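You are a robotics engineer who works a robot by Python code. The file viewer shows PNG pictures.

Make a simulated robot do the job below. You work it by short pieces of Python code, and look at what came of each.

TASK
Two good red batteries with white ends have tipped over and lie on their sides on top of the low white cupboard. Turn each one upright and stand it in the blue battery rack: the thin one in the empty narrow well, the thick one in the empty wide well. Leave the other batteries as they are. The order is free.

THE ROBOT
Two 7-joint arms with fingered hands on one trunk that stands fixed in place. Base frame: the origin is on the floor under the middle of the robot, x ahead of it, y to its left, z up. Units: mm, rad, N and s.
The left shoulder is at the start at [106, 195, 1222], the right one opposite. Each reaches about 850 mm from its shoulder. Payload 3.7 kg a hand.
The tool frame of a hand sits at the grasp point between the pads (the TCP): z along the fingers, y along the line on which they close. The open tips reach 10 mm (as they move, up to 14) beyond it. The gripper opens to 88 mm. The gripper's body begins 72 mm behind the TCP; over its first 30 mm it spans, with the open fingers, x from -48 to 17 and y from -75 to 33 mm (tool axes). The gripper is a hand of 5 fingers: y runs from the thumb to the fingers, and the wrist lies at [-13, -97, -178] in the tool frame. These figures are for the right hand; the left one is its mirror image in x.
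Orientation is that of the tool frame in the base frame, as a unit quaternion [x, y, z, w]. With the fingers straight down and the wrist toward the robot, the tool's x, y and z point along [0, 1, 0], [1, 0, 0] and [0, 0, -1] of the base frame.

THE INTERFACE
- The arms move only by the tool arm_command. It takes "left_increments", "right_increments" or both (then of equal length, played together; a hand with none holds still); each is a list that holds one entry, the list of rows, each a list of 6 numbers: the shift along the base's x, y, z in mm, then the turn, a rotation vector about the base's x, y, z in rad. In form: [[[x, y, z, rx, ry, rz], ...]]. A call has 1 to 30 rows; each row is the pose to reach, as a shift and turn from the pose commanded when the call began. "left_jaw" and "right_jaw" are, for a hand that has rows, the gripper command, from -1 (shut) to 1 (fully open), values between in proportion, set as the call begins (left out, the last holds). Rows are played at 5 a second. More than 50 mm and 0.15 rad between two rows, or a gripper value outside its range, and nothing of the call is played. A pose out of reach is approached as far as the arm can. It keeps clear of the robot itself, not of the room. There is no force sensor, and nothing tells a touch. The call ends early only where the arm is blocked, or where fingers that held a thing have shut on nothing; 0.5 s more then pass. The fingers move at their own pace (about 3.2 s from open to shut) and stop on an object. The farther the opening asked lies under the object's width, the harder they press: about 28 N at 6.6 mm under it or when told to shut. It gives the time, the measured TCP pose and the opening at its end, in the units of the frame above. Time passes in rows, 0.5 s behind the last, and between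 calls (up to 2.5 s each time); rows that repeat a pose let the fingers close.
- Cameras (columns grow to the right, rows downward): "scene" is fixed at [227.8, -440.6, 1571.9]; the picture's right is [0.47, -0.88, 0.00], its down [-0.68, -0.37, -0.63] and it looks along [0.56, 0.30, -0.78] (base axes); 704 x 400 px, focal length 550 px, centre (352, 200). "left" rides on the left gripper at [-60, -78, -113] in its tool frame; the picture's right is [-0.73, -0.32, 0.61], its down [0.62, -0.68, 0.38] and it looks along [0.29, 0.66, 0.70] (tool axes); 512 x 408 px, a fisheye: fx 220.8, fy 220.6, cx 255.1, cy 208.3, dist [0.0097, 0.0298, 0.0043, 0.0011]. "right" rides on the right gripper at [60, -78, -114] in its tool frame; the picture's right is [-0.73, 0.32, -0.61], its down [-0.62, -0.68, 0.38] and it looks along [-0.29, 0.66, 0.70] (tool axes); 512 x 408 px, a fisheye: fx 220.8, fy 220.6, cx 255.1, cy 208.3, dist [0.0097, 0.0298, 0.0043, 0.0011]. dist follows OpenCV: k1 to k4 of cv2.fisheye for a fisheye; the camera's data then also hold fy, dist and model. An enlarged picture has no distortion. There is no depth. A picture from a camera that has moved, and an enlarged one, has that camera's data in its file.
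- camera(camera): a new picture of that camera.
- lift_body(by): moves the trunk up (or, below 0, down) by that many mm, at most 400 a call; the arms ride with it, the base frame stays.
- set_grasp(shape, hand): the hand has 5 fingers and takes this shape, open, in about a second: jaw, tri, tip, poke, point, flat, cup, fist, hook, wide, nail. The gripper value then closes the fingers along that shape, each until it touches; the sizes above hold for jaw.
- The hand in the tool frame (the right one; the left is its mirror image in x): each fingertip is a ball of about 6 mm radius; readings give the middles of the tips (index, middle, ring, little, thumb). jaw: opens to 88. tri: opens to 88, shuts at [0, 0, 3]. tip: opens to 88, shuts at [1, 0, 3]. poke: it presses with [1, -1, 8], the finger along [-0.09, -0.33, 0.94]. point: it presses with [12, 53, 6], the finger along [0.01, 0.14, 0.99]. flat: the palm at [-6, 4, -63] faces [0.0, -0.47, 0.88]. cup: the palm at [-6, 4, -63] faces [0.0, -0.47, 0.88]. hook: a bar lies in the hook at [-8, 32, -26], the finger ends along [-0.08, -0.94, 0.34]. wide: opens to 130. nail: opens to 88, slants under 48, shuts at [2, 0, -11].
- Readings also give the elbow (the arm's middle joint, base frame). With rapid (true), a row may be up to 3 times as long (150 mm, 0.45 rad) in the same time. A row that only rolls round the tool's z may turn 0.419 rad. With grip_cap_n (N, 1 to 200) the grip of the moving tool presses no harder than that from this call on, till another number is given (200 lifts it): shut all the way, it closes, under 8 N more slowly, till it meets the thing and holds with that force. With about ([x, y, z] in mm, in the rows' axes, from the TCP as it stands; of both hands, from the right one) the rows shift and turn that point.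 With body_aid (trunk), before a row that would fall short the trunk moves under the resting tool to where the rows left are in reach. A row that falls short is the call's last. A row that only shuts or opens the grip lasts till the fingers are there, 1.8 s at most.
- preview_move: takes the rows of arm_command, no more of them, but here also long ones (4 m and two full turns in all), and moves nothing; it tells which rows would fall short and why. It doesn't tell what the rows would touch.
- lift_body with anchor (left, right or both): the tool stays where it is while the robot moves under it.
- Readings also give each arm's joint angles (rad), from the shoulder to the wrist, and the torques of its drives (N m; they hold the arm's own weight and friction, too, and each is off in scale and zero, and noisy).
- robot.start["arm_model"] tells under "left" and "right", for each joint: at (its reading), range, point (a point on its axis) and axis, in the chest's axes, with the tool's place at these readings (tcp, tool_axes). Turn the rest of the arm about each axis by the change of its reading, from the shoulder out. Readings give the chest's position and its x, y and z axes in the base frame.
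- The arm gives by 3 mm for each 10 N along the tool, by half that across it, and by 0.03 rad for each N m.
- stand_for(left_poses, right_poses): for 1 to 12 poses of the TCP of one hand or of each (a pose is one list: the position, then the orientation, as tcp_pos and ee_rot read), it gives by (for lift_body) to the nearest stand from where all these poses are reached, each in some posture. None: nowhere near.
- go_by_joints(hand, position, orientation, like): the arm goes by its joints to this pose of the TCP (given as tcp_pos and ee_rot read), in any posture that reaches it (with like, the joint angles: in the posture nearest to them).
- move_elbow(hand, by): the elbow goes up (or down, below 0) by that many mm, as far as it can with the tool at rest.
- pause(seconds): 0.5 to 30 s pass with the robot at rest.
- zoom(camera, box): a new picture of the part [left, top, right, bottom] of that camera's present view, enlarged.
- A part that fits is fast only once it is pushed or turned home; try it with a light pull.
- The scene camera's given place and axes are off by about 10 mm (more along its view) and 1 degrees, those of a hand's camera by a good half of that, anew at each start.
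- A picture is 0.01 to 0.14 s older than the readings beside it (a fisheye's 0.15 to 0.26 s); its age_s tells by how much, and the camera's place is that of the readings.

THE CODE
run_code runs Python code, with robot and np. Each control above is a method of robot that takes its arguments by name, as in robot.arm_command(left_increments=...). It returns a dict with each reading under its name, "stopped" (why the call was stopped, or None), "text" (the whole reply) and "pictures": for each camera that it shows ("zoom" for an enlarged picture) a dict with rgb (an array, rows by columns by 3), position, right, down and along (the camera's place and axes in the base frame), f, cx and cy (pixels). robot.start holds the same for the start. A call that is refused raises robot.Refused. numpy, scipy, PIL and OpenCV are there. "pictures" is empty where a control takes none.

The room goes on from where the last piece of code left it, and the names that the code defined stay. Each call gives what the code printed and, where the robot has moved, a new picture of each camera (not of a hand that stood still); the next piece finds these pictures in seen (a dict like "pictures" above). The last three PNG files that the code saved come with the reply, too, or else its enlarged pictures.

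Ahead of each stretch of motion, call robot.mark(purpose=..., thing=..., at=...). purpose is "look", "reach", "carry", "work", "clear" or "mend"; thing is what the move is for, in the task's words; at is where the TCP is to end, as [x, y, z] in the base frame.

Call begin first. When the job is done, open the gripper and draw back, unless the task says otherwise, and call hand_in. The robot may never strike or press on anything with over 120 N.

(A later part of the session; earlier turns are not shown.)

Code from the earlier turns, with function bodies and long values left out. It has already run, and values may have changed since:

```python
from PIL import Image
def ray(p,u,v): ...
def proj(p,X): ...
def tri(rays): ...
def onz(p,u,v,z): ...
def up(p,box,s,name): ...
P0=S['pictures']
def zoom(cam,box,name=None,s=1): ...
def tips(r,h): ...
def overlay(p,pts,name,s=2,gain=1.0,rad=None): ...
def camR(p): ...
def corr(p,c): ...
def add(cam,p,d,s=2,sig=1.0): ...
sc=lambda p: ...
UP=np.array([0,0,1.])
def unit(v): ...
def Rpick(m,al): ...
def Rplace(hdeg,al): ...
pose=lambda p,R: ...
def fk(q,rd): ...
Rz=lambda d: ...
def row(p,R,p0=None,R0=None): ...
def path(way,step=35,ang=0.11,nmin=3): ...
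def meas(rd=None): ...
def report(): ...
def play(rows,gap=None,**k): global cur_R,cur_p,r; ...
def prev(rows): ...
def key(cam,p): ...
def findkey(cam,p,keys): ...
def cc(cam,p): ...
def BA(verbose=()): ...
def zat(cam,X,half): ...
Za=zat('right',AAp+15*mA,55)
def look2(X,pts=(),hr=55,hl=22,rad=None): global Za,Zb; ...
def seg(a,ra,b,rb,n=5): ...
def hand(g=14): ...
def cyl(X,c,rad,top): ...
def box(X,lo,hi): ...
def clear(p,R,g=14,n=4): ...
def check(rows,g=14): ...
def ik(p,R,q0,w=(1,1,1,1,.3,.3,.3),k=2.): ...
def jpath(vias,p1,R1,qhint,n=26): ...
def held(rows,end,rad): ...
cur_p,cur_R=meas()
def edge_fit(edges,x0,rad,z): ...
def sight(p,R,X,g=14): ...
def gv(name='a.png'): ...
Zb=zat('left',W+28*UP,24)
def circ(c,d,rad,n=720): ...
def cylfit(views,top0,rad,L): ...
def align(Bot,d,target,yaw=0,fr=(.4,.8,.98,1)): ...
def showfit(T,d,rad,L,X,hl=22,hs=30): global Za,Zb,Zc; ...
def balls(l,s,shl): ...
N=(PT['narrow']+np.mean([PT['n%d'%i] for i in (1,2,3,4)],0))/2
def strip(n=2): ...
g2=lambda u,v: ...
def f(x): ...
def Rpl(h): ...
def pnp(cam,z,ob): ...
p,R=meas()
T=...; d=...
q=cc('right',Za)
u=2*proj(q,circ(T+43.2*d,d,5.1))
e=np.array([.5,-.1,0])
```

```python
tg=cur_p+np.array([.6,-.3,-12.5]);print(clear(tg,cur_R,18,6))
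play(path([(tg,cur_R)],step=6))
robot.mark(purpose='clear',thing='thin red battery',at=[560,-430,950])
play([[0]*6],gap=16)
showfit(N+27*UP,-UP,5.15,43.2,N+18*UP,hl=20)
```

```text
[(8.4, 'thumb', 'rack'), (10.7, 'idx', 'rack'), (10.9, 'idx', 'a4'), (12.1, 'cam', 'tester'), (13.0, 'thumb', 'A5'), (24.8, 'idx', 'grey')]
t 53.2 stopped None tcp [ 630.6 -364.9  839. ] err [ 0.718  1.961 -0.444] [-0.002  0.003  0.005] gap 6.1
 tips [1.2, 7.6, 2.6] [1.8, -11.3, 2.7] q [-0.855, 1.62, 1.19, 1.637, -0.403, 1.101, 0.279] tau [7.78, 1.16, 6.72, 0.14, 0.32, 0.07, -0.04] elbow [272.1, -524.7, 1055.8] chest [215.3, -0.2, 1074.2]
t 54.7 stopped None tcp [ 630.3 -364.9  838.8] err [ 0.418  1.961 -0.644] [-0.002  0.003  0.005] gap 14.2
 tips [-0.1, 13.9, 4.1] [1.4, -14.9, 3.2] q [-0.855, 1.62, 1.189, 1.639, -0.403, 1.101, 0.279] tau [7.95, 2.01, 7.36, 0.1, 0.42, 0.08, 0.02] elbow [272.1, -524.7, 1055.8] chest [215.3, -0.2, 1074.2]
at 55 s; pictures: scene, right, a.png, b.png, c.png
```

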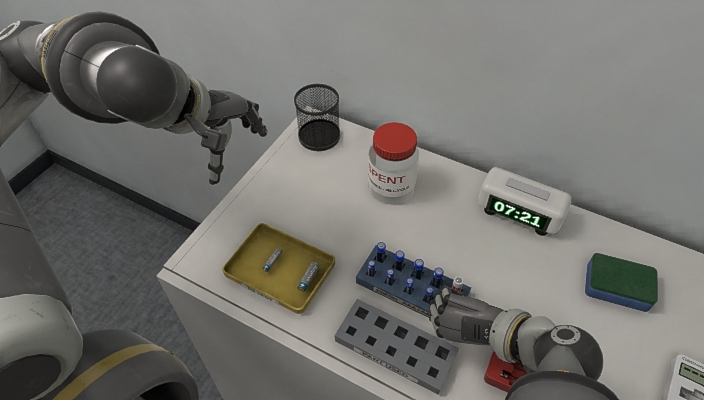

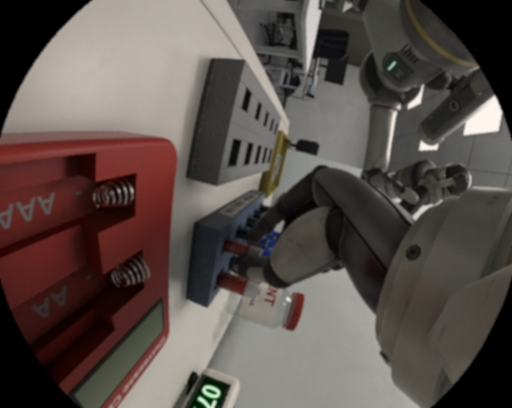

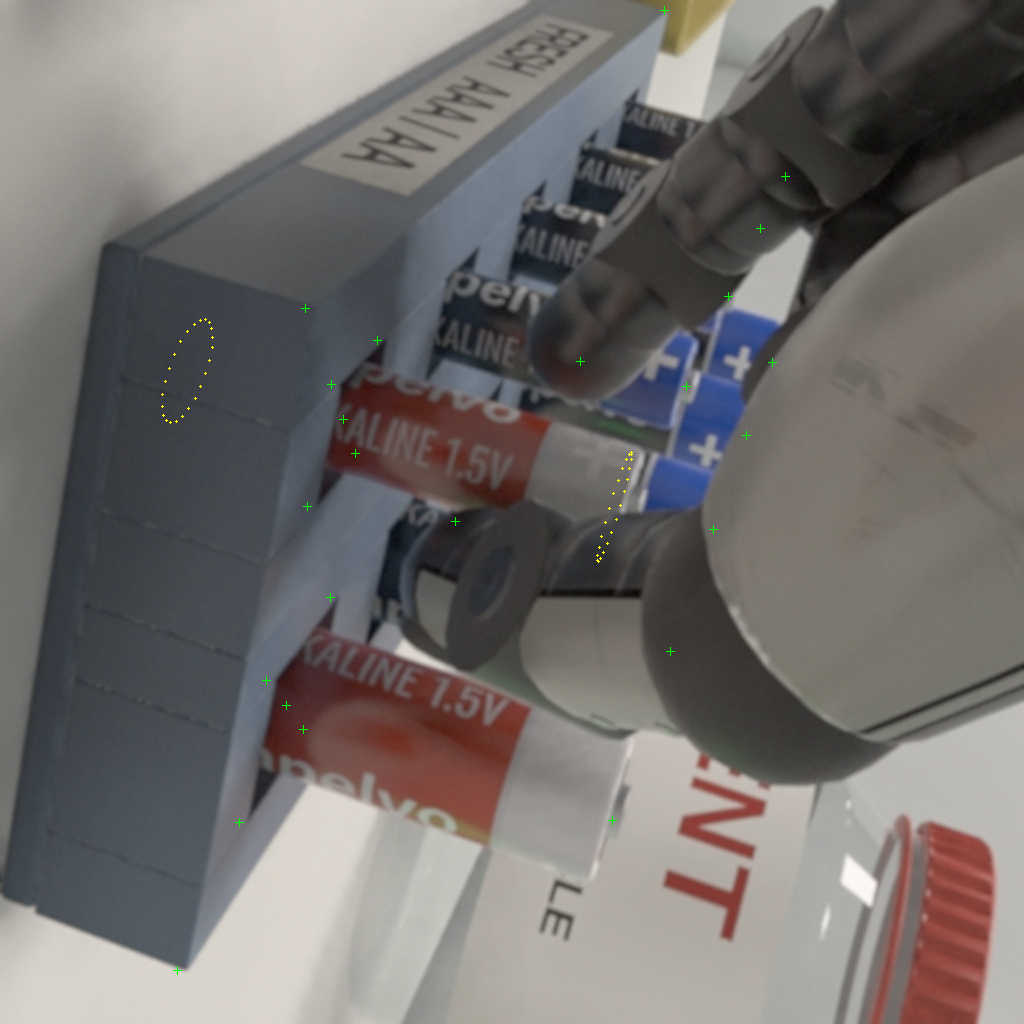

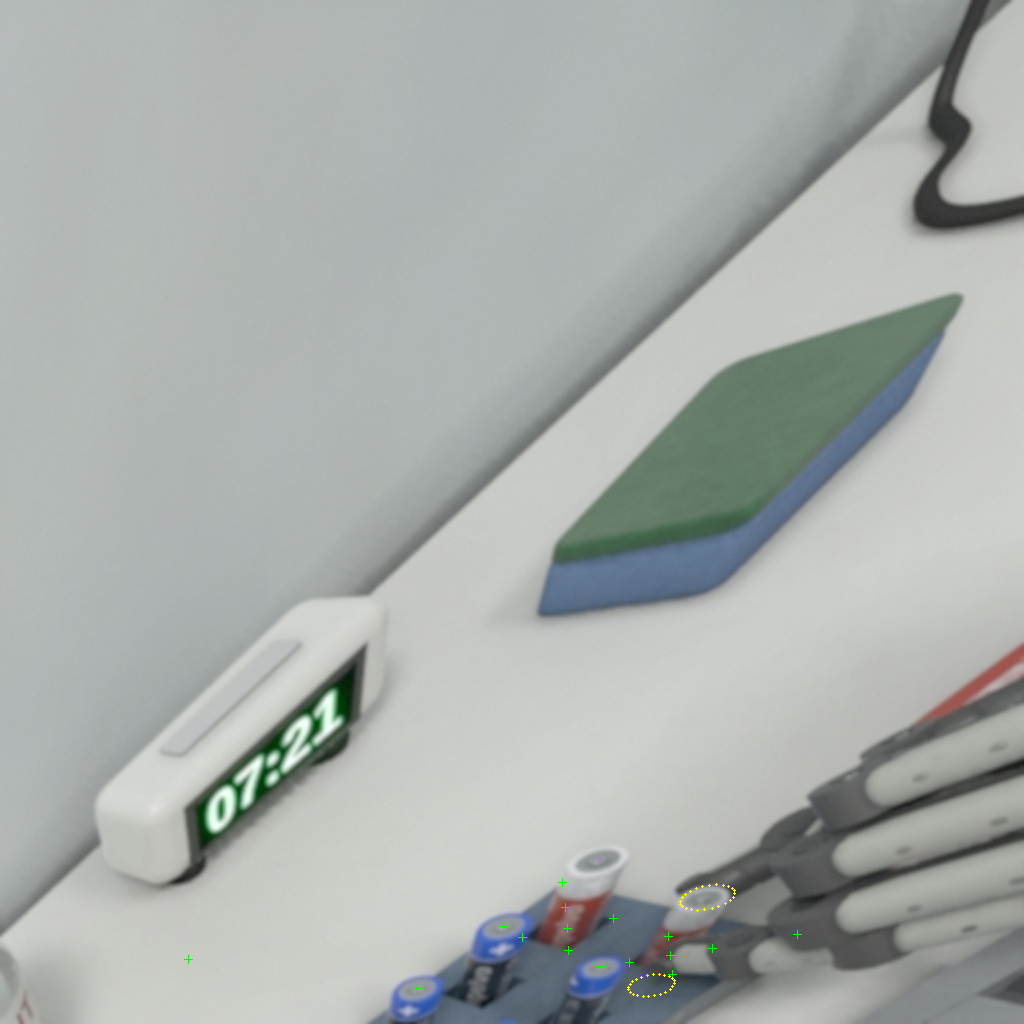

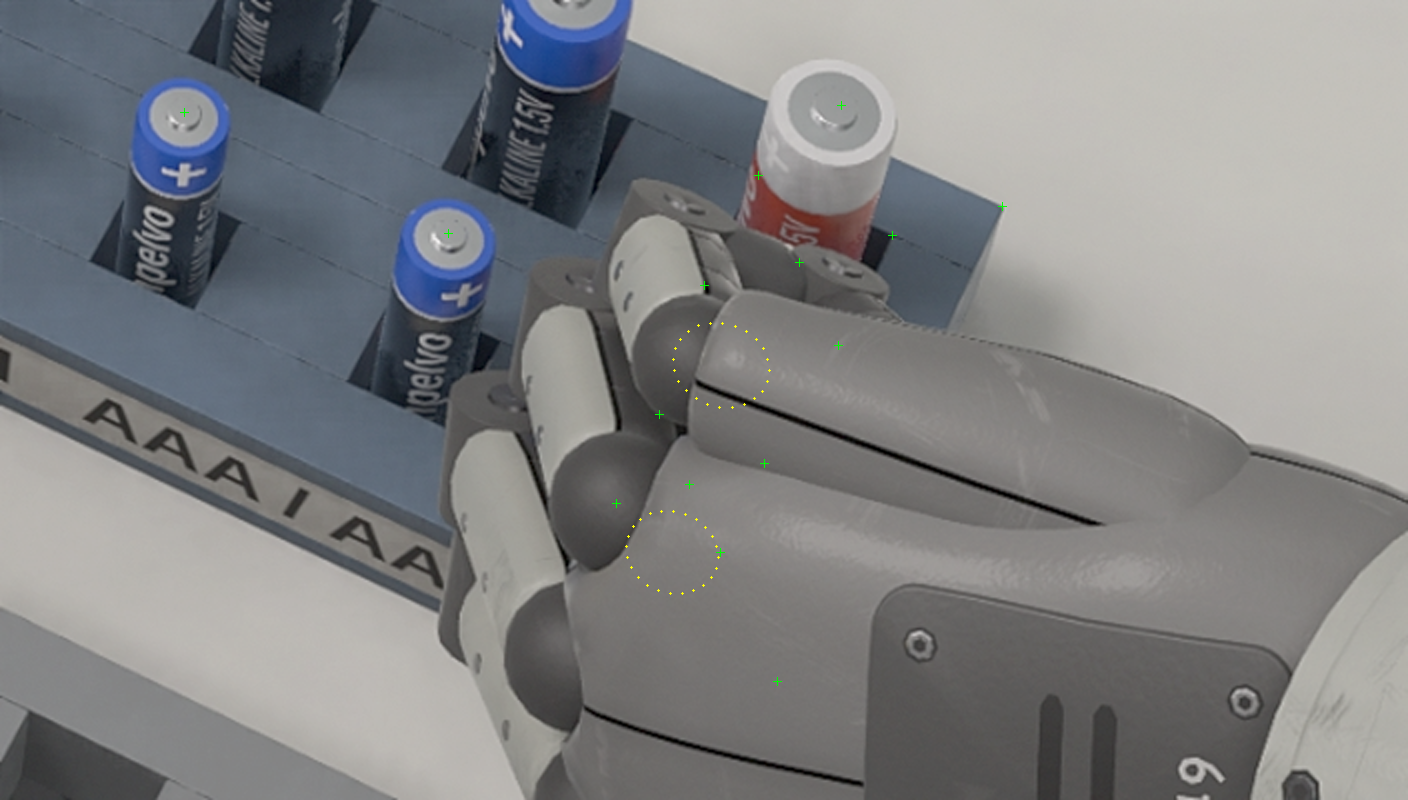

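```python
a=cur_p-32*cur_R[:,2]+8*UP;b=np.array([560,-440,950.])
robot.mark(purpose='clear',thing='thin red battery',at=b.tolist())
if prev([row(a,cur_R),row(b,cur_R)]):
    play([row(cur_p+f*(a-cur_p),cur_R) for f in (.15,.5,1)],gap=22)
    play(path([(b,cur_R)],step=20),gap=88)
Zf=zoom('scene',[350,235,480,330],'a.png',2)
Zg=zoom('left',[425,108,490,170],'b.png',2)
s1=robot.camera(camera='scene')['pictures']['scene']
Image.fromarray(np.concatenate([P0['scene']['rgb'],s1['rgb']],0)).resize((1056,1200)).save('c.png')
```

```text
2 every row is in reach
right fingertips at the last pose, as now bent (base frame): [[555.0, -425.0, 948.0], [537.0, -457.0, 979.0], [542.0, -458.0, 994.0], [543.0, -459.0, 1006.0], [570.0, -451.0, 947.0]]
t 55.8 stopped None tcp [ 607.3 -377.8  864.9] err [-0.736  3.026 -1.298] [-0.002  0.003  0.005] gap 18.6
 tips [0.5, 16.1, 4.3] [0.7, -18.9, 3.3] q [-0.801, 1.527, 1.22, 1.695, -0.459, 1.164, 0.353] tau [6.82, 3.41, 7.31, 0.28, 0.45, 0.05, -0.03] elbow [248.6, -530.0, 1052.6] chest [215.4, -0.2, 1074.2]
t 57.6 stopped None tcp [ 560.5 -439.8  947.3] err [ 0.5  0.2 -2.7] [-0.002  0.003  0.005] gap 75.9
 tips [0.4, 49.0, 2.1] [-0.4, -49.7, 0.6] q [-0.661, 1.374, 1.377, 1.641, -0.532, 1.482, 0.527] tau [4.53, 5.95, 7.73, 0.49, 0.4, -0.12, 0.07] elbow [196.2, -524.5, 1047.9] chest [215.3, -0.2, 1074.2]
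at 59 s; pictures: scene, right, a.png, b.png, c.png
```

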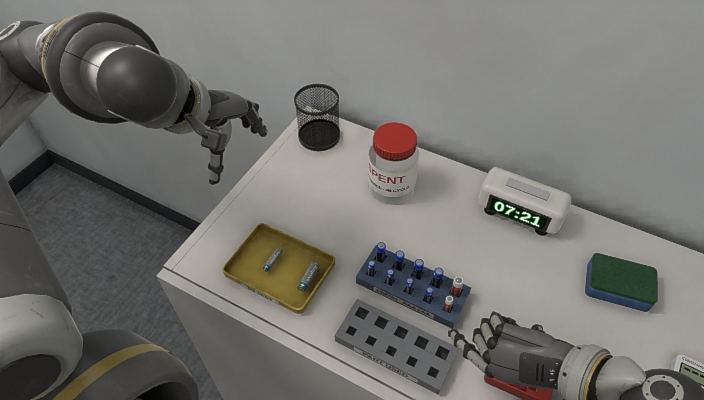

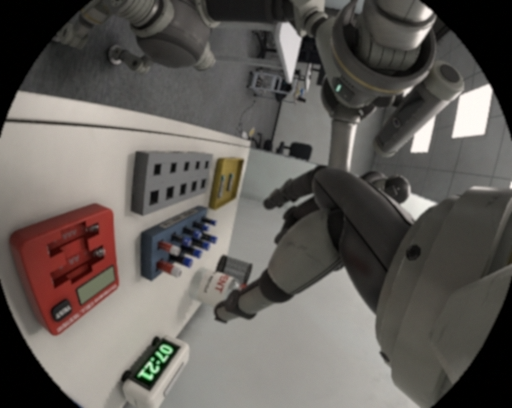

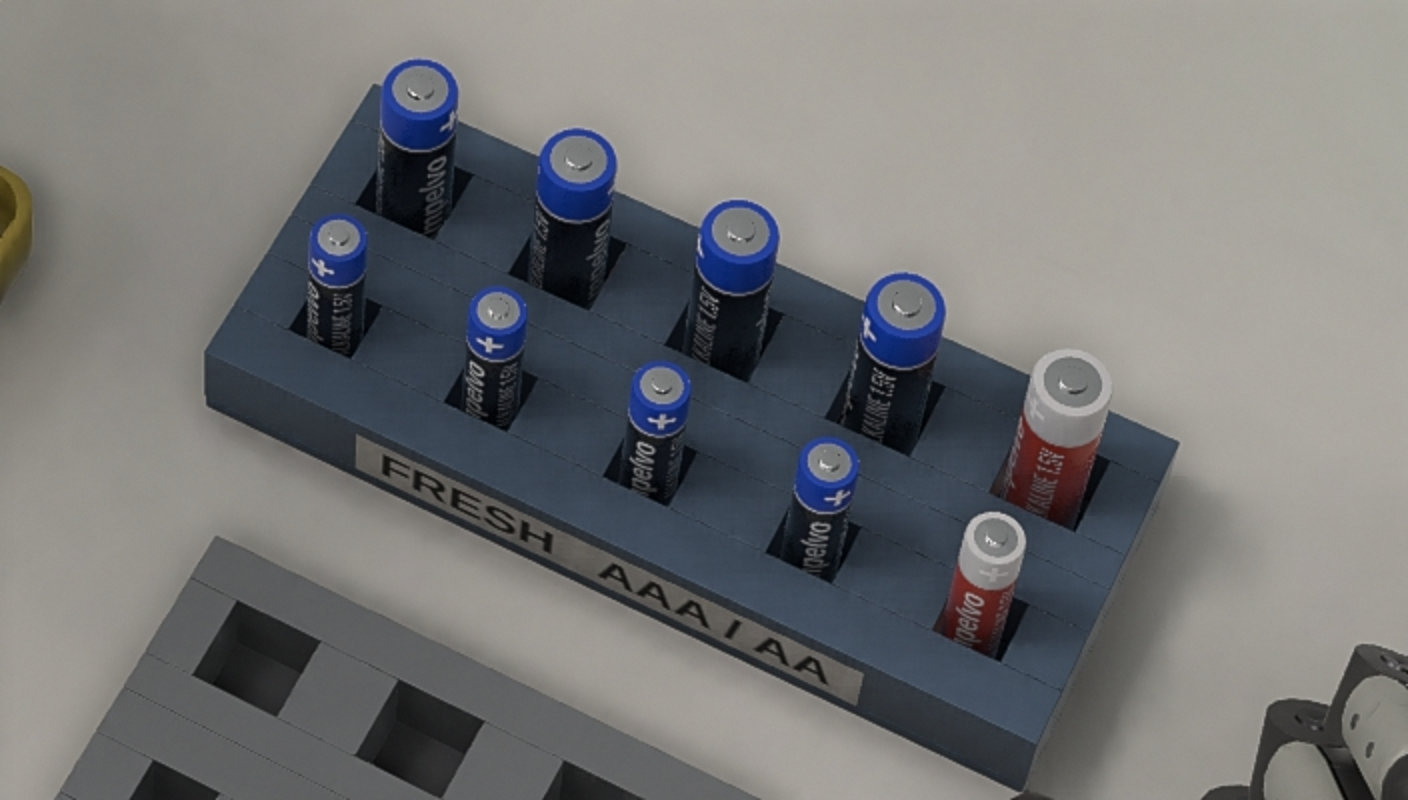

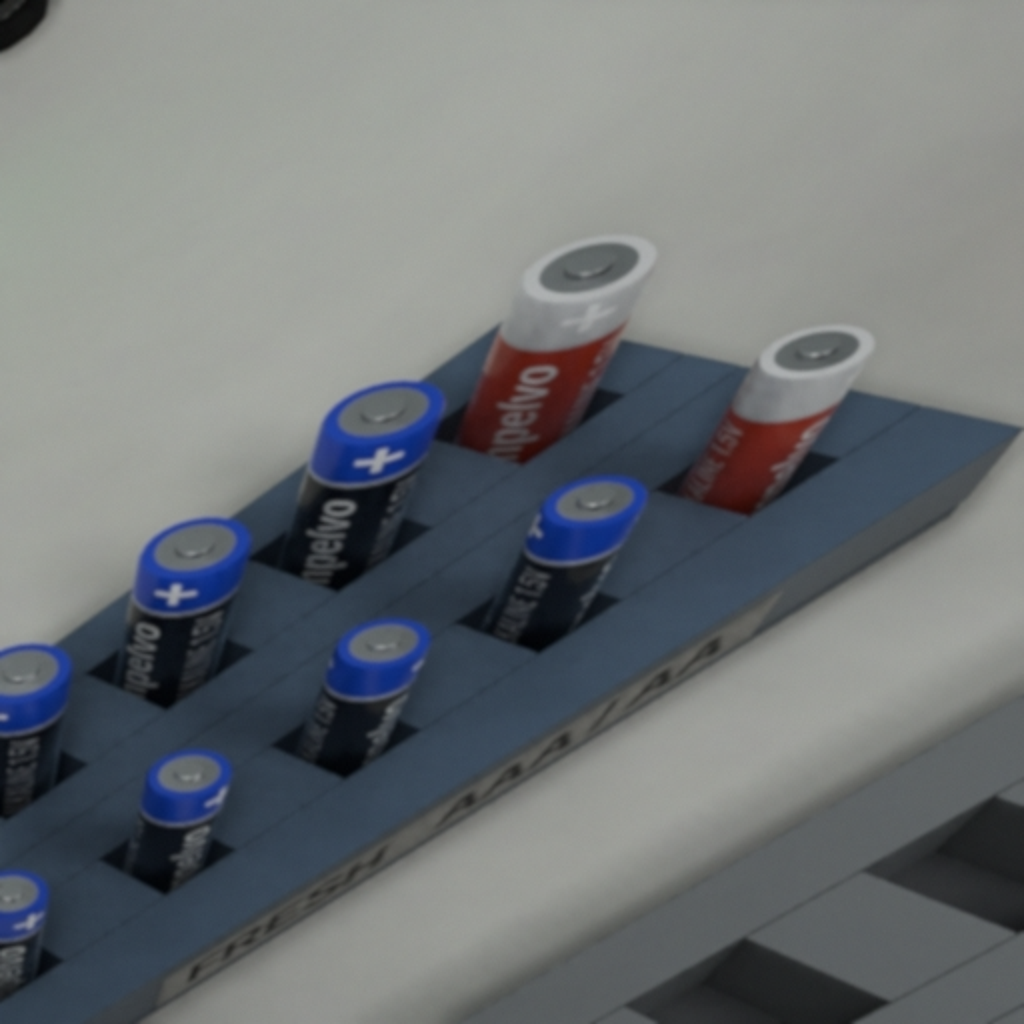

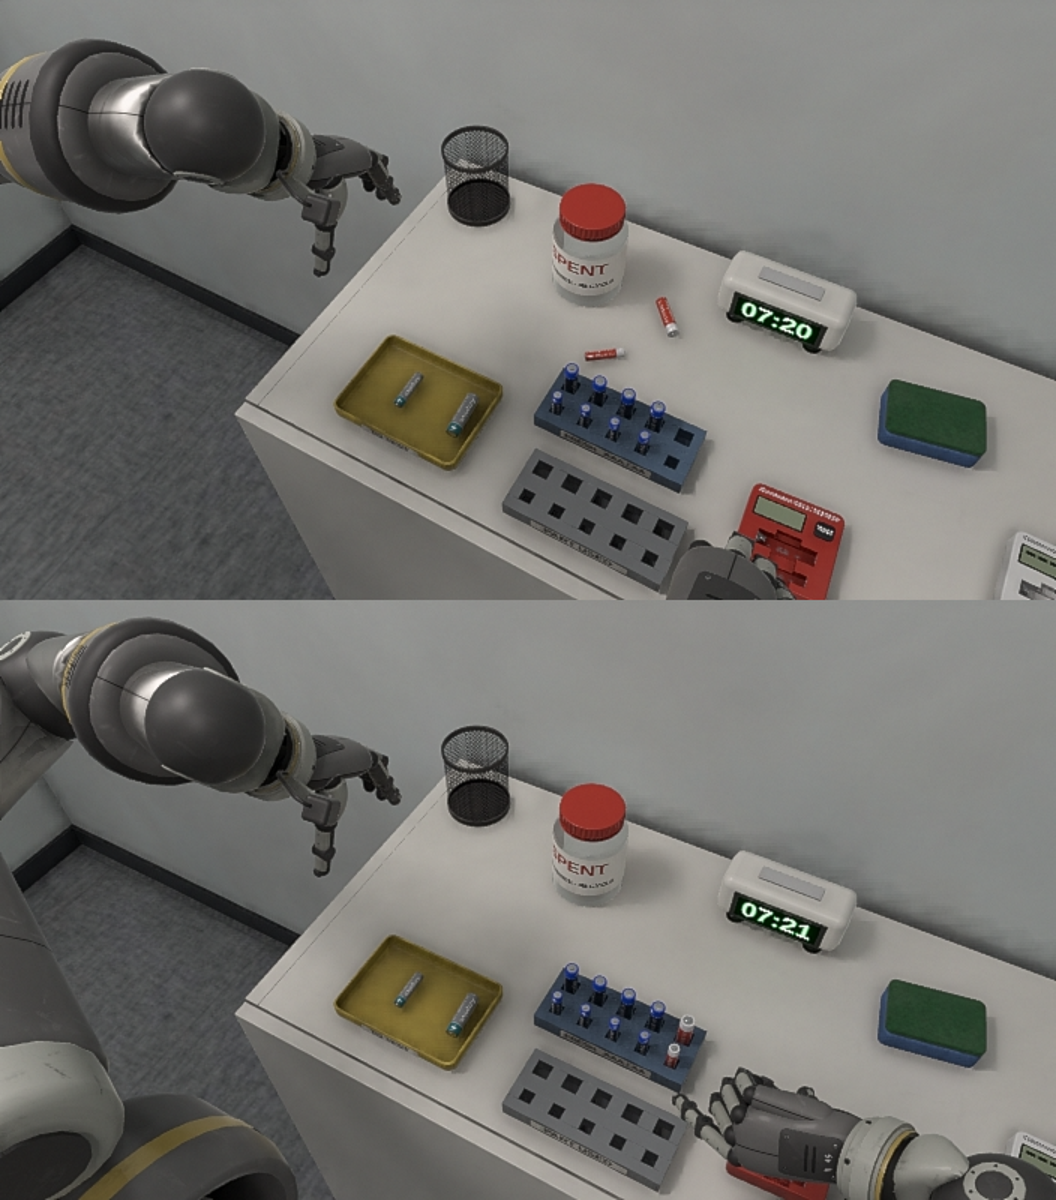

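```python
for k,s_,l_ in [('thick red',(1072,379),(591,264)),('thick neighbour',(906,302),(384,408)),('thin red',(995,535),(818,347)),('thin neighbour',(828,459),(596,497))]:
    print(k,tri([ray(cc('scene',Zf),s_[0]/2,s_[1]/2),ray(cc('left',Zg),l_[0]/2,l_[1]/2)]))
```

```text
thick red (array([ 666.23 , -363.894,  853.275]), [0.1, 0.1])
thick neighbour (array([ 667.   , -332.435,  853.345]), [0.2, 0.2])
thin red (array([ 635.204, -363.256,  847.136]), [0.2, 0.2])
thin neighbour (array([ 635.069, -332.244,  847.456]), [0.3, 0.3])
at 59 s; pictures: none, as the robot has not moved
```

Request:
hand_in()

```text
Handed in.
```

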